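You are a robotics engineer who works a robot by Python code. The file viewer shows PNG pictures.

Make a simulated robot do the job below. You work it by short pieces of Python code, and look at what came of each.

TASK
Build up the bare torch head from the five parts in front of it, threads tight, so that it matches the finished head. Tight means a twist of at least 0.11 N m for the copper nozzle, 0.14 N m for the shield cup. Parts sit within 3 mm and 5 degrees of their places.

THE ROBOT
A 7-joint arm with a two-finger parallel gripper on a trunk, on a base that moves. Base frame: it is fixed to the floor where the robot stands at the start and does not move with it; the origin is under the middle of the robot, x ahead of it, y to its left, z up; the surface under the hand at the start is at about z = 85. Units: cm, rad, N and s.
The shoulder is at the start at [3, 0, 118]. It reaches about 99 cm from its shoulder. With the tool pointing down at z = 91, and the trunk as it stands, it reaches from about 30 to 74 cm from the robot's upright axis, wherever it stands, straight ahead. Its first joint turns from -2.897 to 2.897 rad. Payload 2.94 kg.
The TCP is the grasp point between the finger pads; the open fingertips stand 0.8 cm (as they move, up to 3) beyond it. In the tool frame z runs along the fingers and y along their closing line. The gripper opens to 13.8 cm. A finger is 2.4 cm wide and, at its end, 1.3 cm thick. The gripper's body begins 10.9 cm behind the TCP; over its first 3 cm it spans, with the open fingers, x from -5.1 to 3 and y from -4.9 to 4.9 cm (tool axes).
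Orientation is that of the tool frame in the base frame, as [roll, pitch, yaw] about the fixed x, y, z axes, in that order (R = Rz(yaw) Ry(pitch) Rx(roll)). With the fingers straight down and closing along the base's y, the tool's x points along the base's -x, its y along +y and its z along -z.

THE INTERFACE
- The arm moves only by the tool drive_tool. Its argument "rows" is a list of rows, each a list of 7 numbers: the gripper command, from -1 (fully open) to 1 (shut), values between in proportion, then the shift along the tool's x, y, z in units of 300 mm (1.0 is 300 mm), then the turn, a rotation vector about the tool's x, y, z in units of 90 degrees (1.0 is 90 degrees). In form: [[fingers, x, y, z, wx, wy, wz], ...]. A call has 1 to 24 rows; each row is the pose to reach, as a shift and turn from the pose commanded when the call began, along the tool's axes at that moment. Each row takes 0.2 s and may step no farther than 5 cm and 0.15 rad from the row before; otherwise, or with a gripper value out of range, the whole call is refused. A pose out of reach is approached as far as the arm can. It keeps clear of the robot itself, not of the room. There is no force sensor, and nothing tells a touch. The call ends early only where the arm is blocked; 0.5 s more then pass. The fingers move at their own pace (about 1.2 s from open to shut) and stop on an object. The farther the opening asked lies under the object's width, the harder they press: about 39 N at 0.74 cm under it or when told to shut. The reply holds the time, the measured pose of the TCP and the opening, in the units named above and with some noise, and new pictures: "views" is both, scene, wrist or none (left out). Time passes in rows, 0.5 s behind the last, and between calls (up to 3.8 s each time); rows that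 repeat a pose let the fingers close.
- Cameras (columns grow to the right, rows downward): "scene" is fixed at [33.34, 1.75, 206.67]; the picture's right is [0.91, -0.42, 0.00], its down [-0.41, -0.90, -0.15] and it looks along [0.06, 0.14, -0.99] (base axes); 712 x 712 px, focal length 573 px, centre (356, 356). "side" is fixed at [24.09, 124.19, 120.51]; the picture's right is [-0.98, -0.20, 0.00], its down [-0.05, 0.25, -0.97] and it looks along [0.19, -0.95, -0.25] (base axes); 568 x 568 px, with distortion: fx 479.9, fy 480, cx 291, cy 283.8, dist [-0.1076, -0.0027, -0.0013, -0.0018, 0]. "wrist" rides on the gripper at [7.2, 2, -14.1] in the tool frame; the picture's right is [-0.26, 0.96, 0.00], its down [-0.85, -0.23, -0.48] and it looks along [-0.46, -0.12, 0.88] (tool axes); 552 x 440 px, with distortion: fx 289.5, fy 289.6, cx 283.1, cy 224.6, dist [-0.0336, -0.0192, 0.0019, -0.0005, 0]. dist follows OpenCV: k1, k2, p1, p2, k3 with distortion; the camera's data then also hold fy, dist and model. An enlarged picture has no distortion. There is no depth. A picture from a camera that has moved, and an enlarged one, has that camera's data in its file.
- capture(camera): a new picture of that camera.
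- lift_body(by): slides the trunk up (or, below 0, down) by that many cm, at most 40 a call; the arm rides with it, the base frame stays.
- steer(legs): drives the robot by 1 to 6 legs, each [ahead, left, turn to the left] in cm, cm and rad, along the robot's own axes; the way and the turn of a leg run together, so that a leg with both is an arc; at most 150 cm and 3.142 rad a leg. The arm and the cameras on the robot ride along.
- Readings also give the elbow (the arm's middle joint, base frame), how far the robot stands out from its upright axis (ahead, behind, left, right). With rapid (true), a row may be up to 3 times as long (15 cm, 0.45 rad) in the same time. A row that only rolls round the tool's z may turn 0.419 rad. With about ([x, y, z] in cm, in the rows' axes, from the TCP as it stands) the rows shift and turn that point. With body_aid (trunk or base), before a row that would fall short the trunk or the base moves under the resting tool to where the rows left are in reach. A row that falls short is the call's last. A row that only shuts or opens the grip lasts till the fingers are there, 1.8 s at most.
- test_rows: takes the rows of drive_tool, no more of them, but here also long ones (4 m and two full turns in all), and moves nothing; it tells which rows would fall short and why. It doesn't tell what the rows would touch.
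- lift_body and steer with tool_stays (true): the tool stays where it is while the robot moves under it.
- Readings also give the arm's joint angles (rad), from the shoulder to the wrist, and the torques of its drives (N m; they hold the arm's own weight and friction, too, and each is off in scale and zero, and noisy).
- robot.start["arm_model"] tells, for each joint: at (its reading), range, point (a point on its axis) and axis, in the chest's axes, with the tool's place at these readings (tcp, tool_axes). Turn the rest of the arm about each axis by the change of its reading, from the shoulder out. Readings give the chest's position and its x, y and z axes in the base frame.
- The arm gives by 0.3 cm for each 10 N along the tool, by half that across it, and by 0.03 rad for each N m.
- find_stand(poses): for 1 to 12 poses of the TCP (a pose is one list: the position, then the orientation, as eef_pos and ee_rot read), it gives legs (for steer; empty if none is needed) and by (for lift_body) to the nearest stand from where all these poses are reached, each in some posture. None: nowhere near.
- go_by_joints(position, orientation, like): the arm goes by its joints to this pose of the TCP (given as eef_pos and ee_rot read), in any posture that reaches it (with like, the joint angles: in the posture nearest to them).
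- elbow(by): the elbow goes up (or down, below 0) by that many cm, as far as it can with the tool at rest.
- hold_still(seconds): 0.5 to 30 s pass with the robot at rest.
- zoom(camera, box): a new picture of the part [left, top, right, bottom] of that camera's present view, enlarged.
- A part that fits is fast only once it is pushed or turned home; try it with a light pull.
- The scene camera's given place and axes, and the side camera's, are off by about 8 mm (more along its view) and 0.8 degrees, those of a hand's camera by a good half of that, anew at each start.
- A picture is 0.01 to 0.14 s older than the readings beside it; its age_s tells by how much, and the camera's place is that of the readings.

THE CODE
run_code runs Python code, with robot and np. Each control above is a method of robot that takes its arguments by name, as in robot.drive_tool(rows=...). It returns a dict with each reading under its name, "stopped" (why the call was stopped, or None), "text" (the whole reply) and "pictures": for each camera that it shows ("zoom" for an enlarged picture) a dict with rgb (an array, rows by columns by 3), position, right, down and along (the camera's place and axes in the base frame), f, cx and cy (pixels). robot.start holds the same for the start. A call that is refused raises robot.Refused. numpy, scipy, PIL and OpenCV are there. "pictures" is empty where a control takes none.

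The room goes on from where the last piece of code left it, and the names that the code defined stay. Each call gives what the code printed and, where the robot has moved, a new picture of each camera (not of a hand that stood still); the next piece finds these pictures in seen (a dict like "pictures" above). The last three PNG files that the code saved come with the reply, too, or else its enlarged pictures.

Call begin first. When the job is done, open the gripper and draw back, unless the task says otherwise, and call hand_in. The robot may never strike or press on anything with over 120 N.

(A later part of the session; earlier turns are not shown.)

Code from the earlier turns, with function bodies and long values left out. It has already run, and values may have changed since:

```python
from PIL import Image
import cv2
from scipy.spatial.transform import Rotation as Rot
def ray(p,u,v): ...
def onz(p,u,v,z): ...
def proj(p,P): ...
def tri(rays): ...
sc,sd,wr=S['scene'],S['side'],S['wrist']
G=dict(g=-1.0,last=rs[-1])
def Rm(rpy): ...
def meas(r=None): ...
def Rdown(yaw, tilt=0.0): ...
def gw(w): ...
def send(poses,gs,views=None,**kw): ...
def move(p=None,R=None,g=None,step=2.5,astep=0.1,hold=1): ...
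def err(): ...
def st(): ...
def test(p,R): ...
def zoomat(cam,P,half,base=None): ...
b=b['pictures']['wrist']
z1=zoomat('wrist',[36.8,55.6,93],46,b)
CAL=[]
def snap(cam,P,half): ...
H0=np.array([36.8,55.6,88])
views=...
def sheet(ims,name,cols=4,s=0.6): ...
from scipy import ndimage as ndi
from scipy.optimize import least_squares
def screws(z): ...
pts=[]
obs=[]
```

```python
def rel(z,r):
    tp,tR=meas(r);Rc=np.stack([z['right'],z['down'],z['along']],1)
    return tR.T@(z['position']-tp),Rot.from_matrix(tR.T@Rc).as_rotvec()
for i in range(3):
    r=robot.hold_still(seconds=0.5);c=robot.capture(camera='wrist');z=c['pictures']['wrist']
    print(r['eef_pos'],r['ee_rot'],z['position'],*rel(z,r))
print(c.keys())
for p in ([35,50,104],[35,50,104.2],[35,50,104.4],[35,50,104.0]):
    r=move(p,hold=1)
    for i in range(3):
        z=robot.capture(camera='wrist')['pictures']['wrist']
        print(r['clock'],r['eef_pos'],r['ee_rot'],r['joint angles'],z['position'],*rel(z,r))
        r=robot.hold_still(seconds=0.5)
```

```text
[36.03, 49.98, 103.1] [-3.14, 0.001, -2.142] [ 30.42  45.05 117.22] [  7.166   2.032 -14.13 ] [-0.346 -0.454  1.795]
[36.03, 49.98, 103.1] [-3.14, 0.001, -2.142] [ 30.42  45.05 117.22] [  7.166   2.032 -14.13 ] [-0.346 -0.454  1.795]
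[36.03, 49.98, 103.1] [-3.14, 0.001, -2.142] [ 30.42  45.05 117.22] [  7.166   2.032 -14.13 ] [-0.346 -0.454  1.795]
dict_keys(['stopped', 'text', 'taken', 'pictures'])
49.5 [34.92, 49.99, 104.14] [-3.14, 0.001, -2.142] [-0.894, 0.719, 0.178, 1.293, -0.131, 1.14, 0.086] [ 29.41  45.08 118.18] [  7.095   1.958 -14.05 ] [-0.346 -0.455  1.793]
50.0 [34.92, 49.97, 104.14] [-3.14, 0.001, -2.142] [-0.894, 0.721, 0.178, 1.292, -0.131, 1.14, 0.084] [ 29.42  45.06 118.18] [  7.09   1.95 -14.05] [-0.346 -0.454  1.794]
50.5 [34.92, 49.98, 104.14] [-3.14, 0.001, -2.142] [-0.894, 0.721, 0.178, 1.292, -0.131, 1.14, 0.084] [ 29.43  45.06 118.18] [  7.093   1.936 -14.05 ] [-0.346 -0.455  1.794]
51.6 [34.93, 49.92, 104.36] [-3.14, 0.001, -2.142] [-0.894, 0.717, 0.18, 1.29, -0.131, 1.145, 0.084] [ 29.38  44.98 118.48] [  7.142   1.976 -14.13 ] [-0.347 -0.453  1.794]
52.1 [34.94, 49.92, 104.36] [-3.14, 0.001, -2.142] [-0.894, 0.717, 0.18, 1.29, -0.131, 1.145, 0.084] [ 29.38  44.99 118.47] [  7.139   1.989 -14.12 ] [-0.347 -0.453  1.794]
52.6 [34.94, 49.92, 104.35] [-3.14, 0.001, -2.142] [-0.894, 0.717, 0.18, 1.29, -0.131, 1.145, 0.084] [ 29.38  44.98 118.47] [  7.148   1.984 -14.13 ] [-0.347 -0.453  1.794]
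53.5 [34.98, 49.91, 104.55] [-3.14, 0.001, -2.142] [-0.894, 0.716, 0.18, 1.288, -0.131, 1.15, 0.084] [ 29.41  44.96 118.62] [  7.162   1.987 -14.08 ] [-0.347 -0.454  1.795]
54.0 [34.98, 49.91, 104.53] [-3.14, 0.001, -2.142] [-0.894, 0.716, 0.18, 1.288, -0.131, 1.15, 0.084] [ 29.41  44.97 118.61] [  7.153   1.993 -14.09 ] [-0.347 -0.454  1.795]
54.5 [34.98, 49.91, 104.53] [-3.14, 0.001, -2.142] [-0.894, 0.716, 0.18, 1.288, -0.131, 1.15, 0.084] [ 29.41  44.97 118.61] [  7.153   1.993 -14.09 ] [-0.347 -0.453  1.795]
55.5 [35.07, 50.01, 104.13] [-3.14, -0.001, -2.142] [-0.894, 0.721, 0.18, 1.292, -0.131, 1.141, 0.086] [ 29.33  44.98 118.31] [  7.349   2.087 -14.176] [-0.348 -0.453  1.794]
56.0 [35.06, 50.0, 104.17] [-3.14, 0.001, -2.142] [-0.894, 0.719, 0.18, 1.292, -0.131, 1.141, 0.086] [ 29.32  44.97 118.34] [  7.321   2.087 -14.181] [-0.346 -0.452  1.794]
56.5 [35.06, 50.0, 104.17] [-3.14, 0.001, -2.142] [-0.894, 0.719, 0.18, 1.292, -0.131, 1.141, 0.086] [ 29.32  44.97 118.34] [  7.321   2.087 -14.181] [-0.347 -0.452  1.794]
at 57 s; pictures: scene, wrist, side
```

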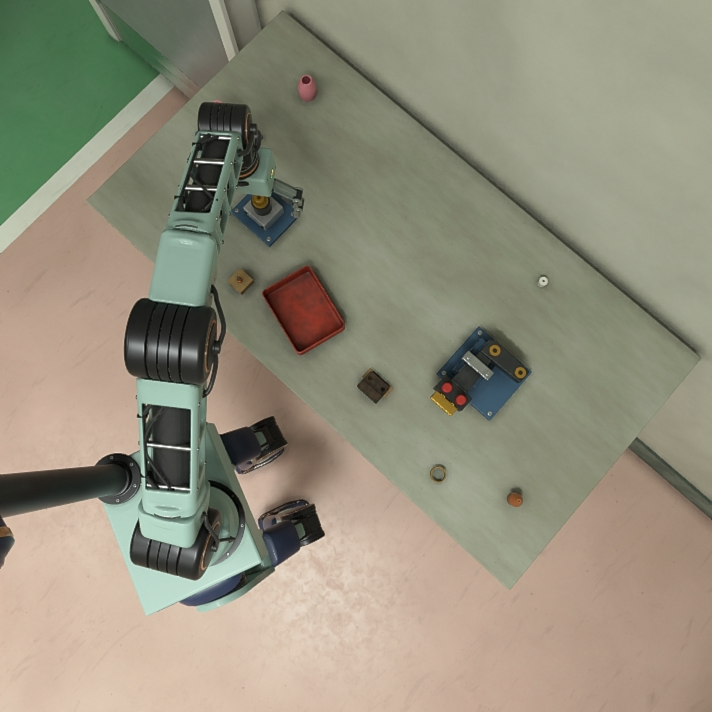

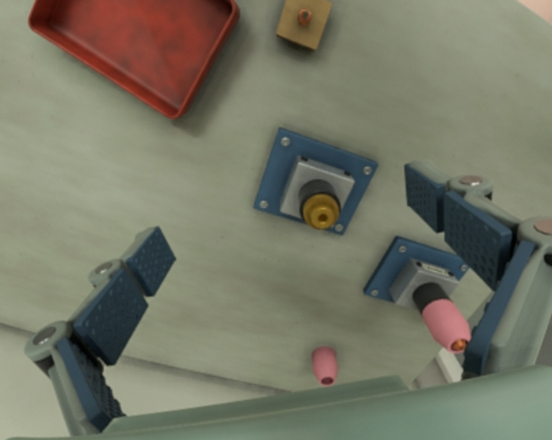

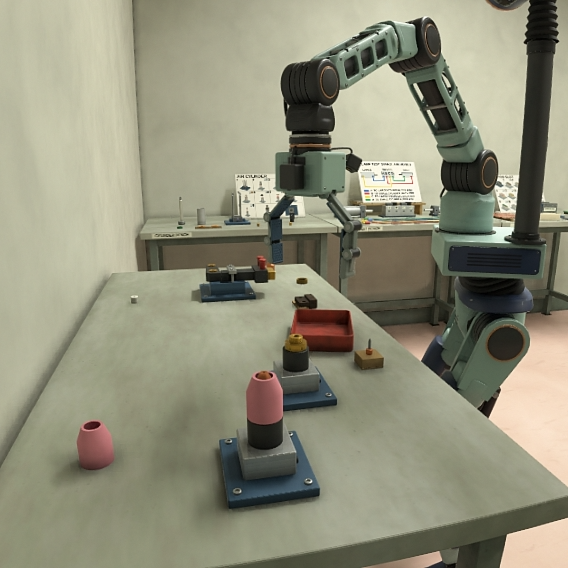

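```python
AM=robot.start['arm_model']
def FK(q,chest=None):
    R=np.eye(3);t=np.zeros(3)
    for i in range(7):
        a=np.array(AM['axis'][i],float);a/=np.linalg.norm(a);p=np.array(AM['point'][i],float)
        Ri=Rot.from_rotvec(a*(q[i]-AM['at'][i])).as_matrix()
        t=t+R@(p-Ri@p);R=R@Ri
    p=R@np.array(AM['tcp'])+t;Rt=R@np.array(AM['tool_axes']).T
    r=G['last'];C=np.array(r['chest axes']).T;c=np.array(r['chest position'])
    return C@p+c,C@Rt
for z,(p,y,t) in zip(CAL,views): z['cp']=np.array(p,float);z['cR']=Rdown(y,t);z['fp'],z['fR']=FK(z['q'])
he0=np.array([7.2,2,-14.1,-0.347,-0.4535,1.7935])
def orth(M): return Rot.from_matrix(M).as_matrix()
for z in CAL:
    Rc=orth(np.stack([z['right'],z['down'],z['along']],1));z['kR']=Rc@Rot.from_rotvec(he0[3:]).as_matrix().T;z['kp']=z['position']-z['kR']@he0[:3]
def pj(z,tp,tR,he,P):
    Rc=tR@Rot.from_rotvec(he[3:]).as_matrix();o=tp+tR@he[:3]
    c=(P-o)@Rc
    return np.stack([z['f']*c[...,0]/c[...,2]+z['cx'],z['f']*c[...,1]/c[...,2]+z['cy']],-1)
npt=len(pts)
for kp,kR in [('cp','cR'),('tp','tR'),('fp','fR'),('kp','kR'),('cp','tR'),('tp','kR')]:
    def res(x):
        he=x[:6];P=x[6:].reshape(-1,3)
        return np.concatenate([pj(CAL[k],CAL[k][kp],CAL[k][kR],he,P[j])-[u,v] for k,j,u,v in obs])
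    s=least_squares(res,np.r_[he0,np.array(pts).ravel()],loss='soft_l1')
    print(kp,kR,'rms',np.sqrt(np.mean(s.fun**2)),s.x[:6],s.x[6:18].reshape(-1,3).mean(0))
# free poses with priors
def resf(x):
    he=x[:6];P=x[6:6+3*npt].reshape(-1,3);D=x[6+3*npt:].reshape(-1,6)
    o=[(pj(CAL[k],CAL[k]['tp']+D[k,:3],Rot.from_rotvec(D[k,3:]).as_matrix()@CAL[k]['tR'],he,P[j])-[u,v])/0.25 for k,j,u,v in obs]
    return np.concatenate(o+[D[:,:3].ravel()/0.05,D[:,3:].ravel()/0.001])
s=least_squares(resf,np.r_[he0,np.array(pts).ravel(),np.zeros(6*len(CAL))],loss='soft_l1')
print(s.x[:6],np.sqrt(np.mean(s.fun[:2*len(obs)]**2))*.25);print(s.x[6:6+3*npt].reshape(-1,3))
D=s.x[6+3*npt:].reshape(-1,6)
for k,z in enumerate(CAL):
    tp=z['tp']+D[k,:3];print(D[k],'| true-cmd',tp-z['cp'],'| true-fk',tp-z['fp'],'| true-cam',tp-z['kp'])
print(np.sqrt(np.diag(np.linalg.inv(s.jac.T@s.jac)))[:9])
```

```text
cp cR rms 1.2467441386204983 [  7.051   1.592 -14.04   -0.356  -0.436   1.792] [36.088 56.084 86.108]
tp tR rms 1.0213638464981163 [  7.397   1.638 -13.704  -0.365  -0.447   1.8  ] [36.097 56.023 86.315]
fp fR rms 1.214928089875225 [  6.848   1.833 -13.707  -0.347  -0.441   1.794] [36.087 56.05  86.335]
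kp kR rms 0.9202773084796019 [  7.32    2.239 -13.549  -0.356  -0.462   1.794] [36.029 56.156 86.364]
cp tR rms 1.0391488113230465 [  7.019   1.516 -13.697  -0.36   -0.437   1.793] [36.096 56.093 86.247]
tp kR rms 0.8104355559390211 [  7.413   1.868 -13.781  -0.361  -0.452   1.799] [36.074 56.038 86.293]
[  7.003   1.856 -13.964  -0.349  -0.443   1.796] 0.07004983353223967
[[34.394 49.943 86.333]
 [30.536 59.031 86.311]
 [41.632 53.021 86.298]
 [37.779 62.111 86.289]
 [34.334 70.737 86.27 ]
 [41.546 73.744 86.351]]
[-0.022  0.064  0.02   0.001  0.    -0.001] | true-cmd [-0.052 -0.016  0.2  ] | true-fk [ 0.126 -0.055 -0.068] | true-cam [ 0.034 -0.017 -0.05 ]
[-0.015  0.056  0.062  0.002  0.    -0.001] | true-cmd [-0.095 -0.024  0.202] | true-fk [-0.039 -0.058 -0.023] | true-cam [0.1   0.004 0.103]
[ 0.021 -0.068 -0.019 -0.    -0.    -0.001] | true-cmd [ 0.031 -0.118  0.191] | true-fk [ 0.054 -0.038 -0.039] | true-cam [ 0.24   0.008 -0.003]
[-0.015 -0.001 -0.044 -0.     0.     0.   ] | true-cmd [ 0.065 -0.111  0.216] | true-fk [-0.053  0.025  0.027] | true-cam [ 0.123 -0.148  0.126]
[ 0.026 -0.11   0.013 -0.    -0.     0.001] | true-cmd [-0.024 -0.04   0.163] | true-fk [-0.035 -0.021 -0.041] | true-cam [-0.023 -0.001  0.033]
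[ 0.018  0.025 -0.028  0.    -0.     0.   ] | true-cmd [ 0.048 -0.115  0.222] | true-fk [ 0.023 -0.045  0.067] | true-cam [-0.011 -0.177  0.142]
[-0.005  0.085  0.012  0.    -0.     0.001] | true-cmd [0.005 0.025 0.182] | true-fk [-0.028 -0.012 -0.003] | true-cam [ 0.    -0.032  0.177]
[ 0.076  0.015 -0.013 -0.    -0.001  0.001] | true-cmd [-0.104 -0.085  0.217] | true-fk [-0.076 -0.049 -0.061] | true-cam [-0.052 -0.083  0.155]
[-0.043 -0.041  0.01  -0.     0.     0.001] | true-cmd [-0.123 -0.151  0.17 ] | true-fk [ 0.032 -0.086 -0.098] | true-cam [-0.06  -0.057 -0.018]
[-0.015  0.001  0.012  0.     0.    -0.001] | true-cmd [ 0.025 -0.109  0.142] | true-fk [ 0.061 -0.013 -0.004] | true-cam [ 0.129 -0.075  0.161]
[ 0.001 -0.063 -0.016 -0.     0.    -0.   ] | true-cmd [ 0.031 -0.083  0.084] | true-fk [ 0.043 -0.106 -0.104] | true-cam [-0.02  -0.076 -0.042]
[0.096 0.081 0.201 0.002 0.003 0.005 0.041 0.036 0.187]
at 57 s; pictures: none, as the robot has not moved
```

```python
HE=s.x[:6].copy();SCR=s.x[6:6+3*npt].reshape(-1,3).copy()
for k,z in enumerate(CAL):
    z['bp']=z['tp']+D[k,:3];z['bR']=Rot.from_rotvec(D[k,3:]).as_matrix()@z['tR']
def fix(z,tp=None,tR=None):
    tp=z['tp'] if tp is None else tp;tR=z['tR'] if tR is None else tR
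    Rc=tR@Rot.from_rotvec(HE[3:]).as_matrix()
    o=dict(z);o['position']=tp+tR@HE[:3];o['right'],o['down'],o['along']=Rc.T
    return o
CALF=[fix(z,z['bp'],z['bR']) for z in CAL]
def zb(cam,box):
    z=robot.zoom(camera=cam,box=[float(b) for b in box])['pictures']['zoom'];return z
def up(z,name,box=None,s=2,grid=None):
    im=z['rgb'] if isinstance(z,dict) else z
    if box: im=im[box[1]:box[3],box[0]:box[2]]
    Image.fromarray(cv2.resize(im,None,fx=s,fy=s,interpolation=cv2.INTER_CUBIC)).save(name)
SH=zb('side',[250,305,344,399]);SE=zb('side',[325,305,419,399]);SF=zb('side',[218,362,312,456])
up(SH,'a.png');up(SE,'b.png');up(SF,'c.png')
```

```text
at 57 s; pictures: a.png, b.png, c.png
```

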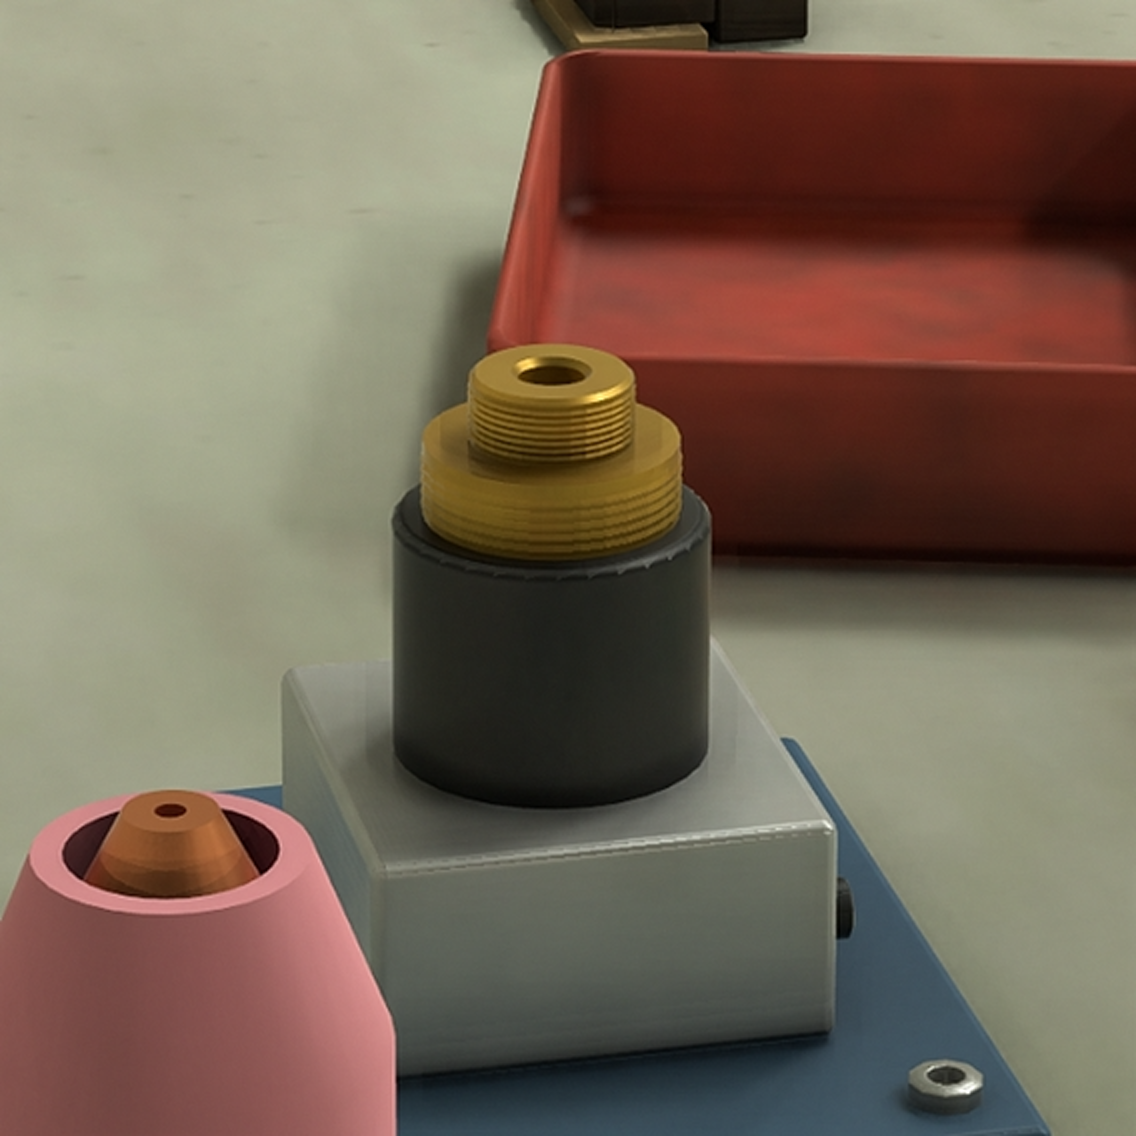

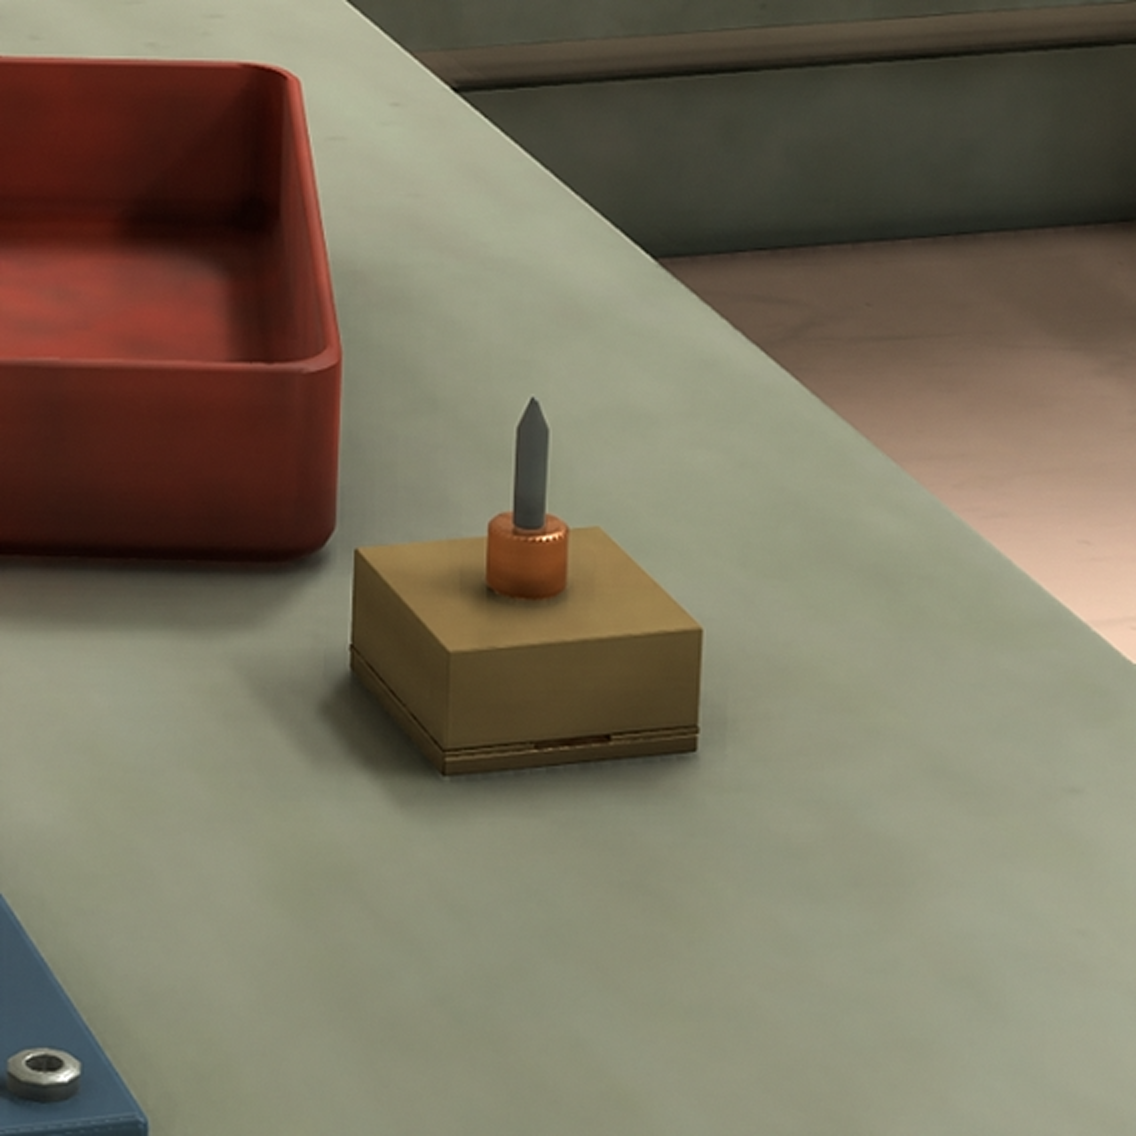

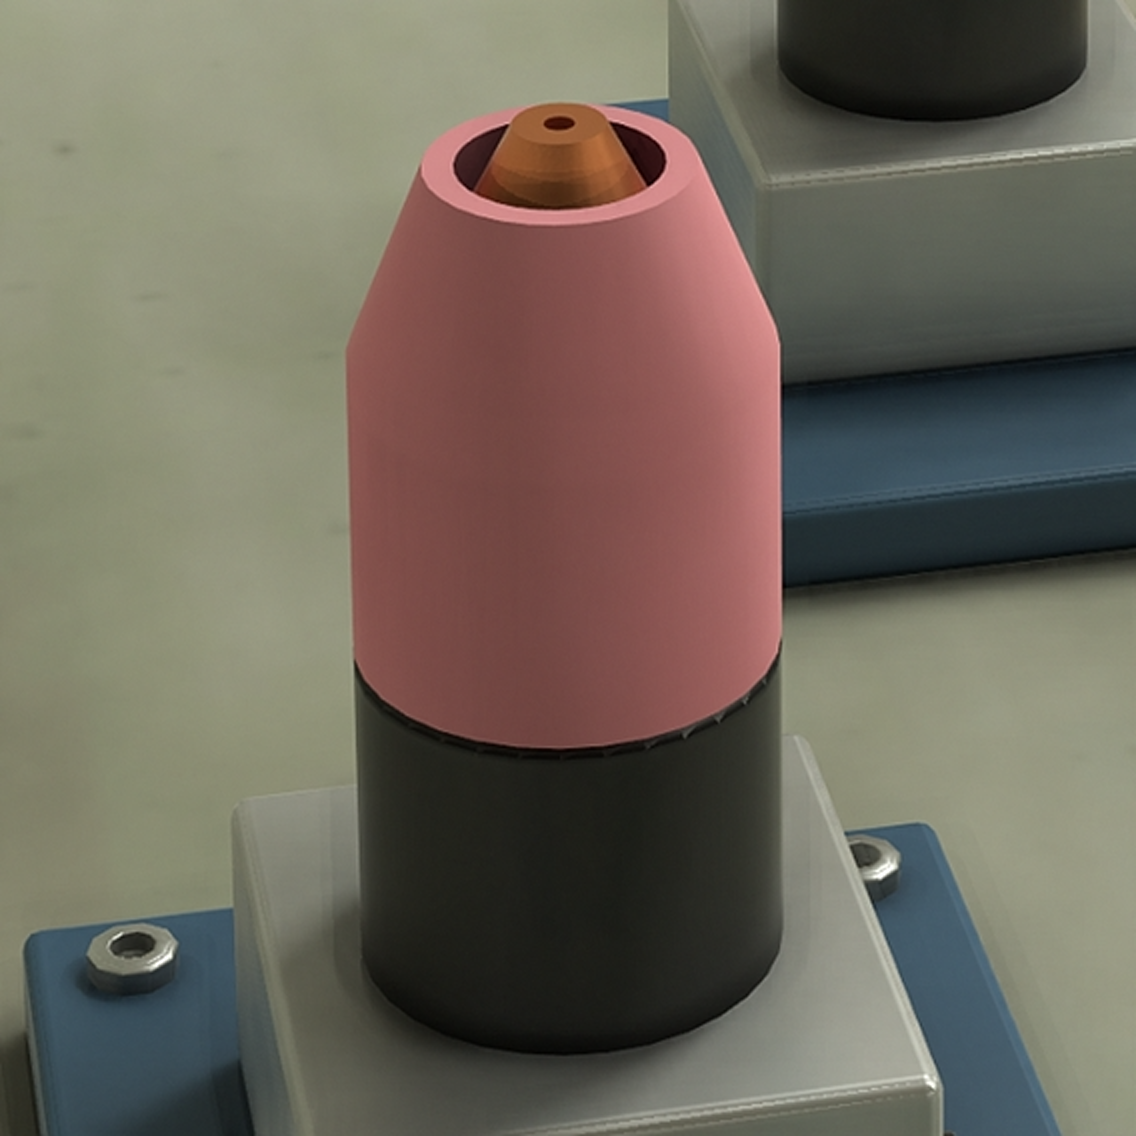

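```python
SN=zb('side',[240,225,334,319]);CN=zb('scene',[420,430,538,548]);CW=zb('scene',[485,222,603,340])
up(SN,'a.png');up(CN,'b.png',s=1.5);up(CW,'c.png',box=[256,256,456,456],s=3)
print(SN['f'],CN['f'])
```

```text
2893.5 3459.0
at 57 s; pictures: a.png, b.png, c.png
```

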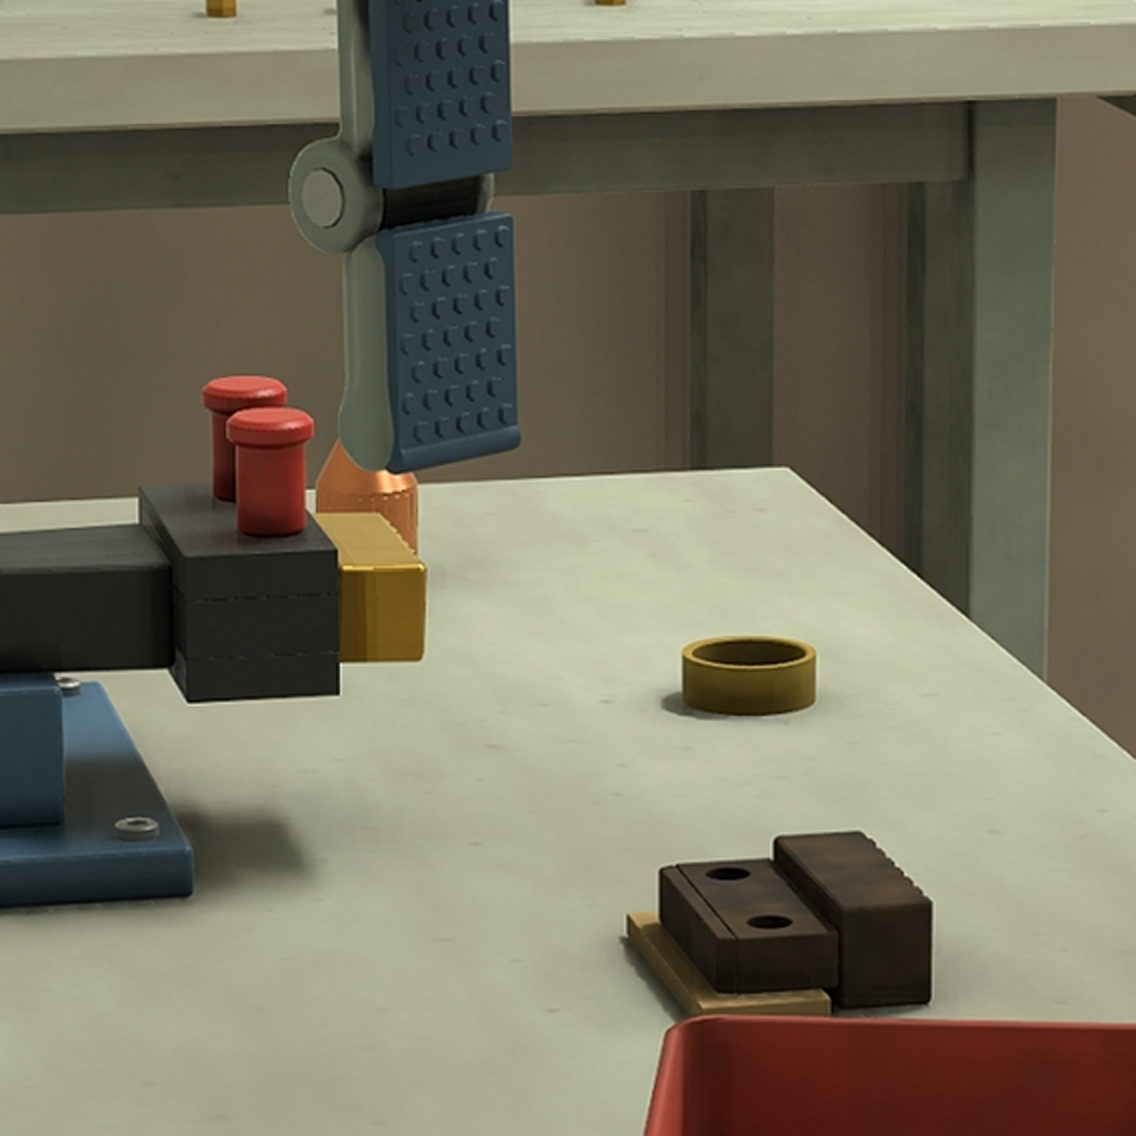

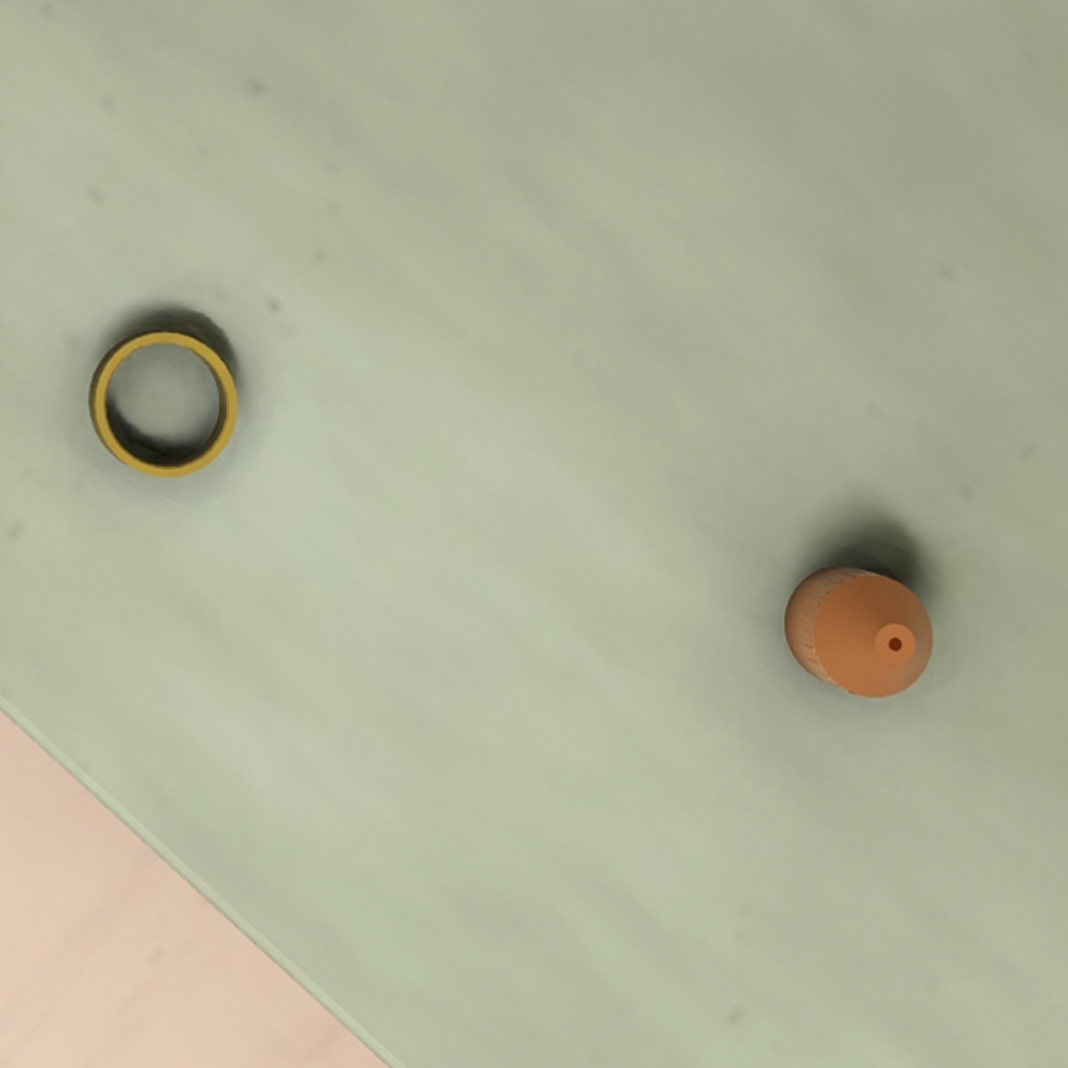

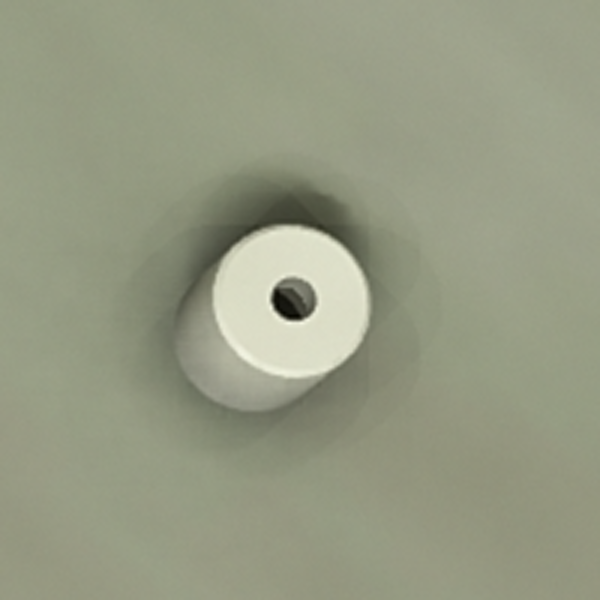

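```python
def circ(c,r,n=72,ax=None):
    a=np.linspace(0,2*np.pi,n,endpoint=False);P=np.stack([np.cos(a),np.sin(a),0*a],1)*r
    if ax is not None:
        ax=np.array(ax,float);ax/=np.linalg.norm(ax);v=np.cross([0,0,1],ax);s_=np.linalg.norm(v)
        if s_>1e-9: P=Rot.from_rotvec(v/s_*np.arctan2(s_,ax[2])).apply(P)
    return P+np.array(c,float)
def overlay(z,curves,s=2,box=None,col=(0,255,255)):
    im=cv2.resize(z['rgb'],None,fx=s,fy=s,interpolation=cv2.INTER_CUBIC).copy()
    for C in curves:
        for u,v in proj(z,np.atleast_2d(C)):
            if abs(u)<1e4 and abs(v)<1e4: cv2.circle(im,(int(round(((u+PO+.5)*s-.5)*16)),int(round(((v+PO+.5)*s-.5)*16))),14,col,-1,cv2.LINE_AA,4)
    if box is not None: im=im[int(max(0,box[1]*s)):int(box[3]*s),int(max(0,box[0]*s)):int(box[2]*s)]
    return im
PO=0.0
def edges(z,P,rng=4,sig=0.8,sel=None):
    im=cv2.GaussianBlur(z['rgb'].astype(np.float32),(0,0),sig)
    uv=proj(z,P);t=np.roll(uv,-1,0)-np.roll(uv,1,0);n=np.stack([t[:,1],-t[:,0]],1);n/=np.linalg.norm(n,axis=1)[:,None]
    s_=np.arange(-rng-1,rng+1.01,0.25);Q=uv[:,None]+n[:,None]*s_[None,:,None]
    val=np.stack([ndi.map_coordinates(im[...,c],[Q[...,1],Q[...,0]],order=3,mode='nearest') for c in range(3)],-1)
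    g=np.linalg.norm(val[:,4:]-val[:,:-4],axis=-1);ss=s_[2:-2]
    k=g.argmax(1);ok=(k>0)&(k<len(ss)-1)&(uv[:,0]>2)&(uv[:,1]>2)&(uv[:,0]<im.shape[1]-3)&(uv[:,1]<im.shape[0]-3);k=np.clip(k,1,len(ss)-2);i=np.arange(len(k))
    a,b,c=g[i,k-1],g[i,k],g[i,k+1];d=0.5*(a-c)/(a-2*b+c-1e-9)
    return uv+n*(ss[k]+np.clip(d,-1,1)*0.25)[:,None],n,b*ok
def fitcirc(zs,c,r,rngs=(5,3,2),thr=5,free=(0,1,2,3),selfn=None):
    x=np.r_[c,r].astype(float);free=list(free)
    for rng in rngs:
        E=[edges(z,circ(x[:3],x[3]),rng) for z in zs]
        M=[(e[2]>thr)&(selfn(z,x) if selfn else True) for z,e in zip(zs,E)]
        def res(y):
            xx=x.copy();xx[free]=y
            return np.concatenate([((proj(z,circ(xx[:3],xx[3]))-e[0])*e[1]).sum(1)[m] for z,e,m in zip(zs,E,M)])
        s_=least_squares(res,x[free],loss='cauchy',f_scale=0.5);x[free]=s_.x
    return x,np.median(np.abs(s_.fun)),len(s_.fun)
HC=SCR[:4].mean(0);print(HC)
# far-side silhouette of the small thread top, and of the large thread
def far(z,x): 
    d=x[:2]-z['position'][:2];d/=np.linalg.norm(d);return (circ(x[:3],x[3])[:,:2]-x[:2])@d>0.1*x[3]
print(tri([ray(z,*uv) for z,uv in [(CALF[0],(301,271)),(CALF[2],(281,228)),(CALF[3],(252,243)),(CALF[5],(272,294)),(CALF[6],(309,302)),(CALF[9],(298,285))]]))
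for z0 in (93.9,94.2,94.5):
  print(fitcirc(CALF,[HC[0],HC[1],z0],1.08),fitcirc(CALF,[HC[0],HC[1],z0],0.45))
print(fitcirc(CALF,[HC[0],HC[1],93.4],1.7,selfn=far))
```

```text
[36.085 56.027 86.308]
(array([36.061, 56.009, 94.163]), [np.float64(0.044789758775819734), np.float64(0.06874078979137628), np.float64(0.06820038230521867), np.float64(0.0882442538508985), np.float64(0.058459965545128854), np.float64(0.09456557585680304)])
(array([36.088, 56.013, 94.21 ,  1.048]), np.float64(0.2810392649833273), 701) (array([36.073, 56.   , 94.184,  0.441]), np.float64(0.3013149047173303), 771)
(array([36.088, 56.013, 94.21 ,  1.048]), np.float64(0.28120244103796194), 701) (array([36.073, 56.   , 94.184,  0.441]), np.float64(0.3015463464712246), 771)
(array([36.088, 56.013, 94.21 ,  1.048]), np.float64(0.2822074069905851), 701) (array([36.073, 56.   , 94.184,  0.441]), np.float64(0.3016738937828507), 771)
(array([36.078, 56.007, 93.348,  1.676]), np.float64(0.2939037783420142), 334)
at 57 s; pictures: none, as the robot has not moved
```

```python
HD=np.array([36.08,56.01,94.2])
def h2(u,v,s=2): return ((u+.5)/s-.5,(v+.5)/s-.5)
sob=[(SH,h2(552,371),HD),(SH,h2(943,1076),SCR[1]+[0,0,.13]),(SF,h2(133,945),SCR[5]+[0,0,.13]),(SF,h2(866,855),SCR[4]+[0,0,.13])]
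def sfix(z,x=None):
    x=SX if x is None else x
    o=dict(z);Rc=Rot.from_rotvec(x[3:]).as_matrix()@orth(np.stack([sd['right'],sd['down'],sd['along']],1))
    o['position']=sd['position']+x[:3];o['right'],o['down'],o['along']=Rc.T;return o
def sres(x): return np.concatenate([(proj(sfix(z,x),P)-uv)/1.0 for z,uv,P in sob]+[x[:3]/0.7,x[3:]/0.012])
s2=least_squares(sres,np.zeros(6));SX=s2.x;print(SX,s2.fun)
move([36.08,56.01,106],Rdown(1.75),g=gw(6),hold=3)
move([36.08,56.01,100.5],hold=3)
FS=[];FW=[]
sdc=sfix(sd)
for w in (5.5,4.2,2.6,1.2,0):
    move(g=gw(w),hold=6)
    a=sfix(snap('side',[36.08,56.01,98.3],47));b=snap('wrist',G['p']+[0,0,-2],80);FS.append(a);FW.append(b);st()
sheet([a['rgb'] for a in FS],'a.png',cols=3,s=1);sheet([a['rgb'] for a in FW],'b.png',cols=3,s=1)
```

```text
[ 0.871 -0.252 -0.563 -0.007  0.002 -0.023] [-1.458  0.415  1.894 -0.957  0.899 -1.771 -1.372  2.321  1.245 -0.36  -0.804 -0.56   0.158 -1.92 ]
t 63.4 pos [36.08, 55.96, 100.62] rot [-3.141, -0.004, -1.391] w 5.47 
  err [ 0.   -0.05  0.12] [-0.004 -0.001  0.001] 
  q [-0.89, 0.955, 0.318, 0.984, -0.274, 1.241, -0.581] tau [0.22, -31.28, 2.12, -7.62, 0.07, -0.06, -0.04] base [0.2, 0.34, -0.002] trunk [-40.0, 5.4]
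t 66.2 pos [36.08, 55.96, 100.62] rot [-3.141, -0.004, -1.391] w 4.21 
  err [ 0.   -0.05  0.12] [-0.004 -0.001  0.001] 
  q [-0.89, 0.955, 0.318, 0.984, -0.274, 1.241, -0.581] tau [0.57, -30.95, 2.06, -7.6, 0.09, -0.12, -0.09] base [0.2, 0.34, -0.002] trunk [-40.0, 5.4]
t 69.1 pos [36.08, 55.96, 100.62] rot [-3.141, -0.004, -1.391] w 2.59 
  err [ 0.   -0.05  0.12] [-0.004 -0.001  0.001] 
  q [-0.89, 0.955, 0.318, 0.984, -0.274, 1.241, -0.581] tau [-0.08, -31.06, 2.39, -7.71, 0.07, -0.13, -0.06] base [0.2, 0.34, -0.002] trunk [-40.0, 5.4]
t 71.8 pos [36.08, 55.96, 100.62] rot [-3.141, -0.004, -1.391] w 1.18 
  err [ 0.   -0.05  0.12] [-0.004 -0.001  0.001] 
  q [-0.89, 0.955, 0.318, 0.984, -0.274, 1.241, -0.581] tau [0.01, -31.14, 2.37, -7.55, 0.08, -0.07, -0.05] base [0.2, 0.34, -0.002] trunk [-40.0, 5.4]
t 74.7 pos [36.08, 55.96, 100.62] rot [-3.141, -0.004, -1.391] w 0.0 
  err [ 0.   -0.05  0.12] [-0.004 -0.001  0.001] 
  q [-0.89, 0.955, 0.318, 0.984, -0.274, 1.241, -0.581] tau [0.2, -31.18, 2.3, -7.71, 0.12, -0.14, -0.08] base [0.2, 0.34, -0.002] trunk [-40.0, 5.4]
at 75 s; pictures: scene, wrist, side, a.png, b.png
```

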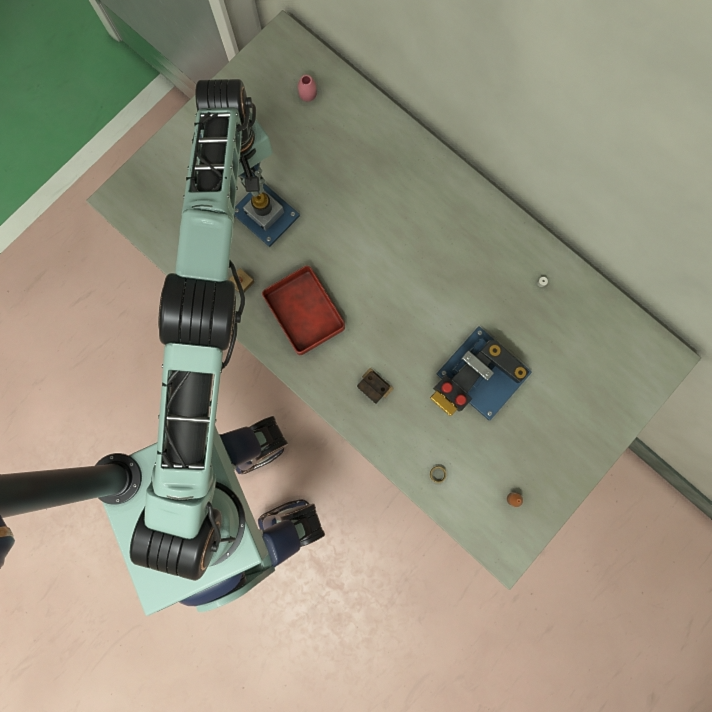

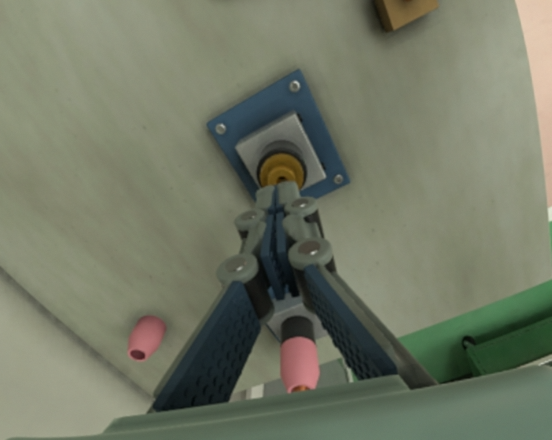

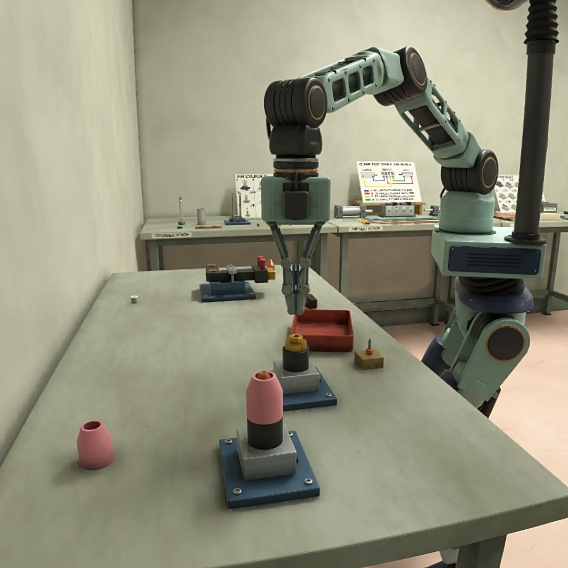

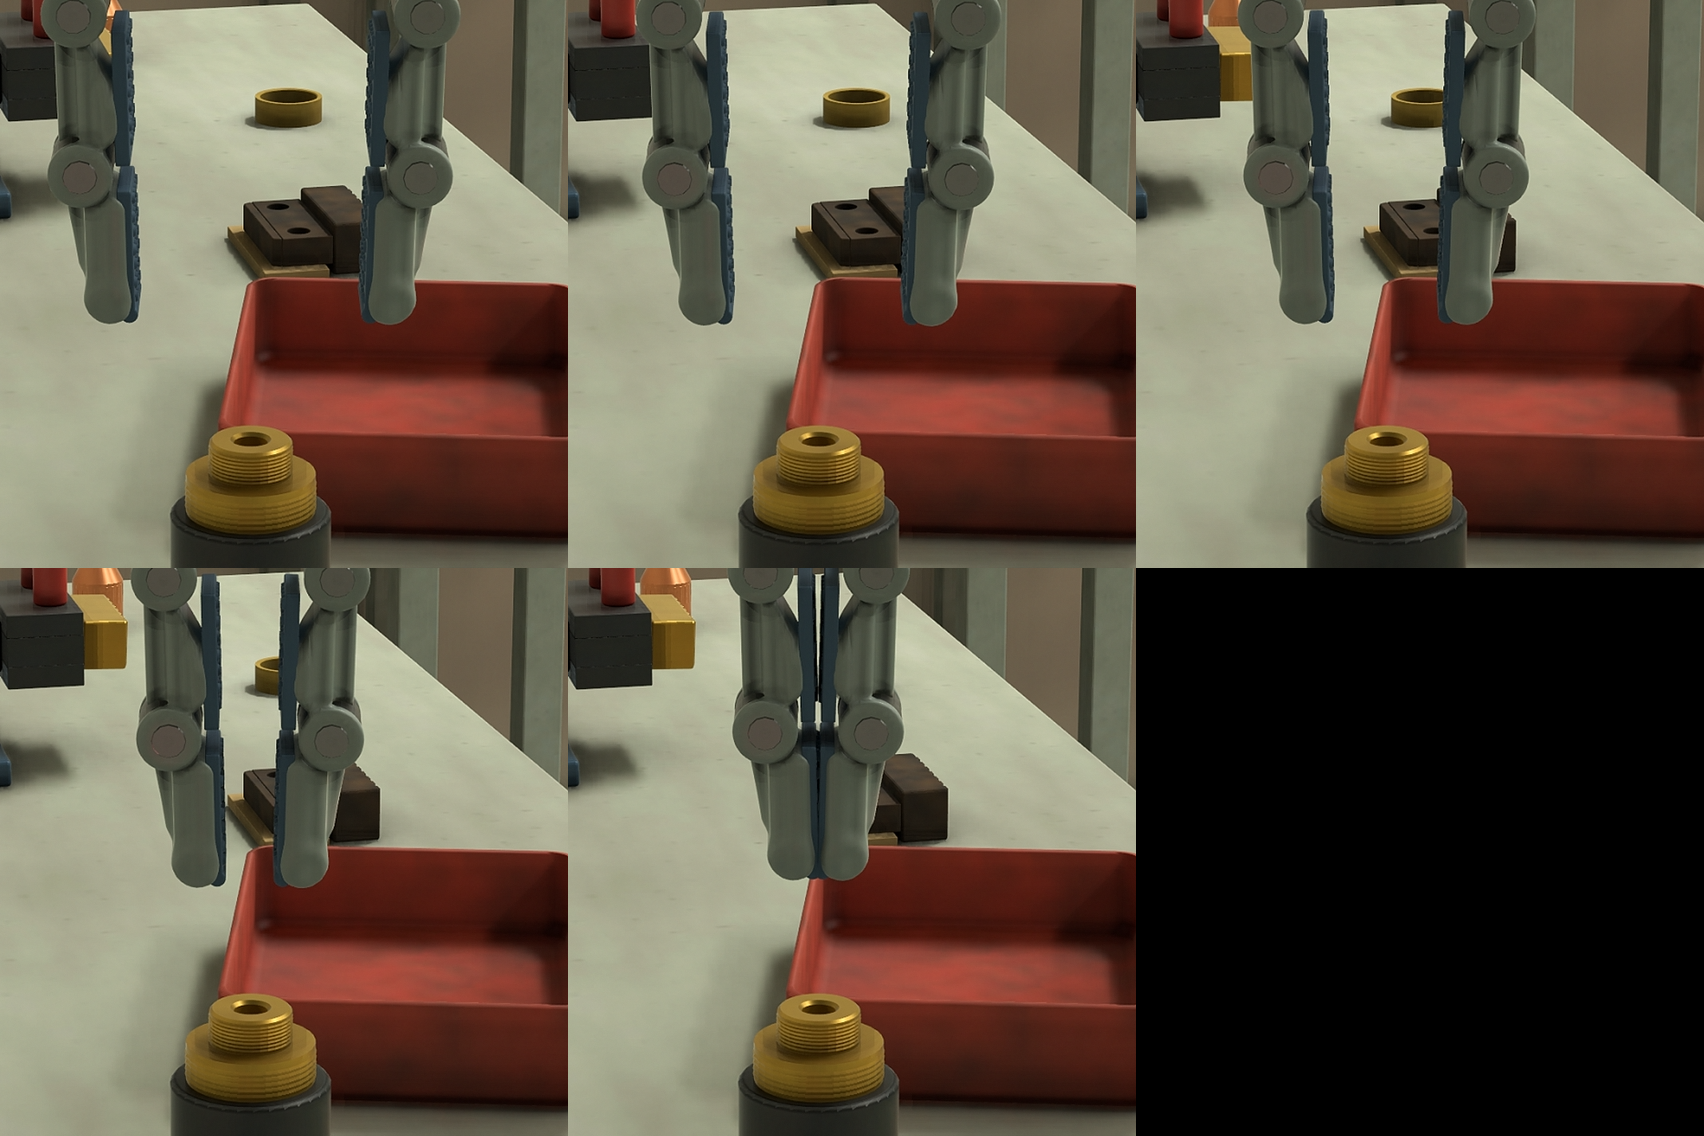

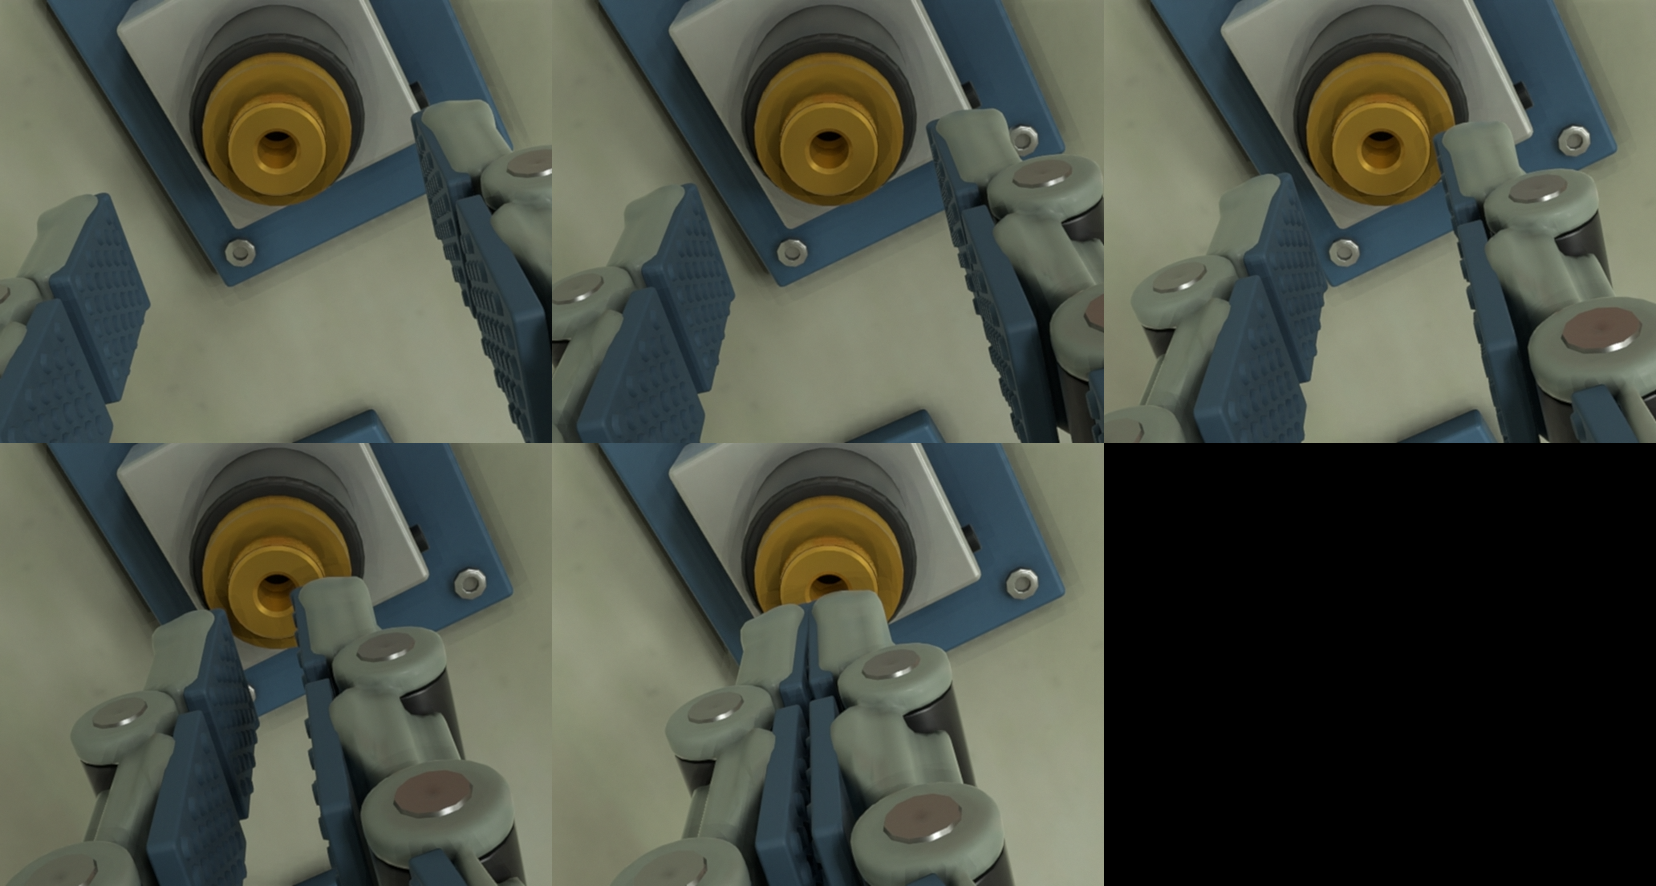

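```python
def onplane(z,u,v,P0,n):
    o,d=ray(z,u,v);n=np.array(n,float);return o+d*((np.array(P0)-o)@n)/(d@n)
tx=G['R'][:,0]
for a,uv in zip(FS,[(132,322),(156,324),(190,322),(218,318),(245,311)]):
    P=onplane(a,*uv,G['p']-1.2*tx,tx);print(a['w'],P,'tip beyond TCP',a['tp'][2]-P[2])
def sidez(z,u,v,c,r=0):
    # height of a point on the near rim (radius r) of an upright thing with axis at c
    d=z['position'][:2]-np.array(c[:2]);d/=np.linalg.norm(d)
    return onplane(z,u,v,np.r_[np.array(c[:2])+r*d,0],np.r_[d,0])
shf=sfix(SH)
print('top',sidez(shf,*h2(552,371),HD));print('small thread foot',sidez(shf,*h2(552,463),HD,1.08));print('big foot',sidez(shf,*h2(552,558),HD,1.7));print('black foot',sidez(shf,*h2(552,807),HD,2.1))
FD=HD+(SCR[4]-SCR[0]+SCR[5]-SCR[2])/2;print('finished axis',FD)
sff=sfix(SF)
print('nozzle tip',sidez(sff,*h2(559,123),FD),'cup top',sidez(sff,*h2(559,165),FD),'cup shoulder',sidez(sff,*h2(563,348),FD),'cup foot',sidez(sff,*h2(567,749),FD,2.1),'black foot',sidez(sff,*h2(570,1054),FD,2.1))
move([36.08,56.01,106],g=gw(6))
move([25.2,43.5,106],Rdown(1.75));move([25.2,43.5,97],hold=3)
E1=fix(snap('wrist',[25.2,43.5,88],50));
move([26,43,97],Rdown(0.3),hold=3)
E2=fix(snap('wrist',[25.2,43.5,88],50));
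sheet([E1['rgb'],E2['rgb']],'a.png',cols=2,s=1.5)
```

```text
5.47 [38.737 57.711 97.704] tip beyond TCP 2.9155690412887054
4.21 [38.156 57.606 97.653] tip beyond TCP 2.9665654510496893
2.59 [37.333 57.456 97.706] tip beyond TCP 2.9138512859228456
1.18 [36.655 57.334 97.81 ] tip beyond TCP 2.8096505029316603
0.0 [36.002 57.215 97.992] tip beyond TCP 2.628114084120142
top [36.043 56.004 94.211]
small thread foot [35.863 57.069 93.386]
big foot [35.756 57.68  92.361]
black foot [35.673 58.071 89.168]
finished axis [36.007 76.768 94.195]
nozzle tip [36.159 76.804 97.599] cup top [36.163 76.805 97.175] cup shoulder [36.146 76.801 95.307] cup foot [35.668 78.846 92.348] black foot [35.673 78.847 89.177]
at 84 s; pictures: scene, wrist, side, a.png
```

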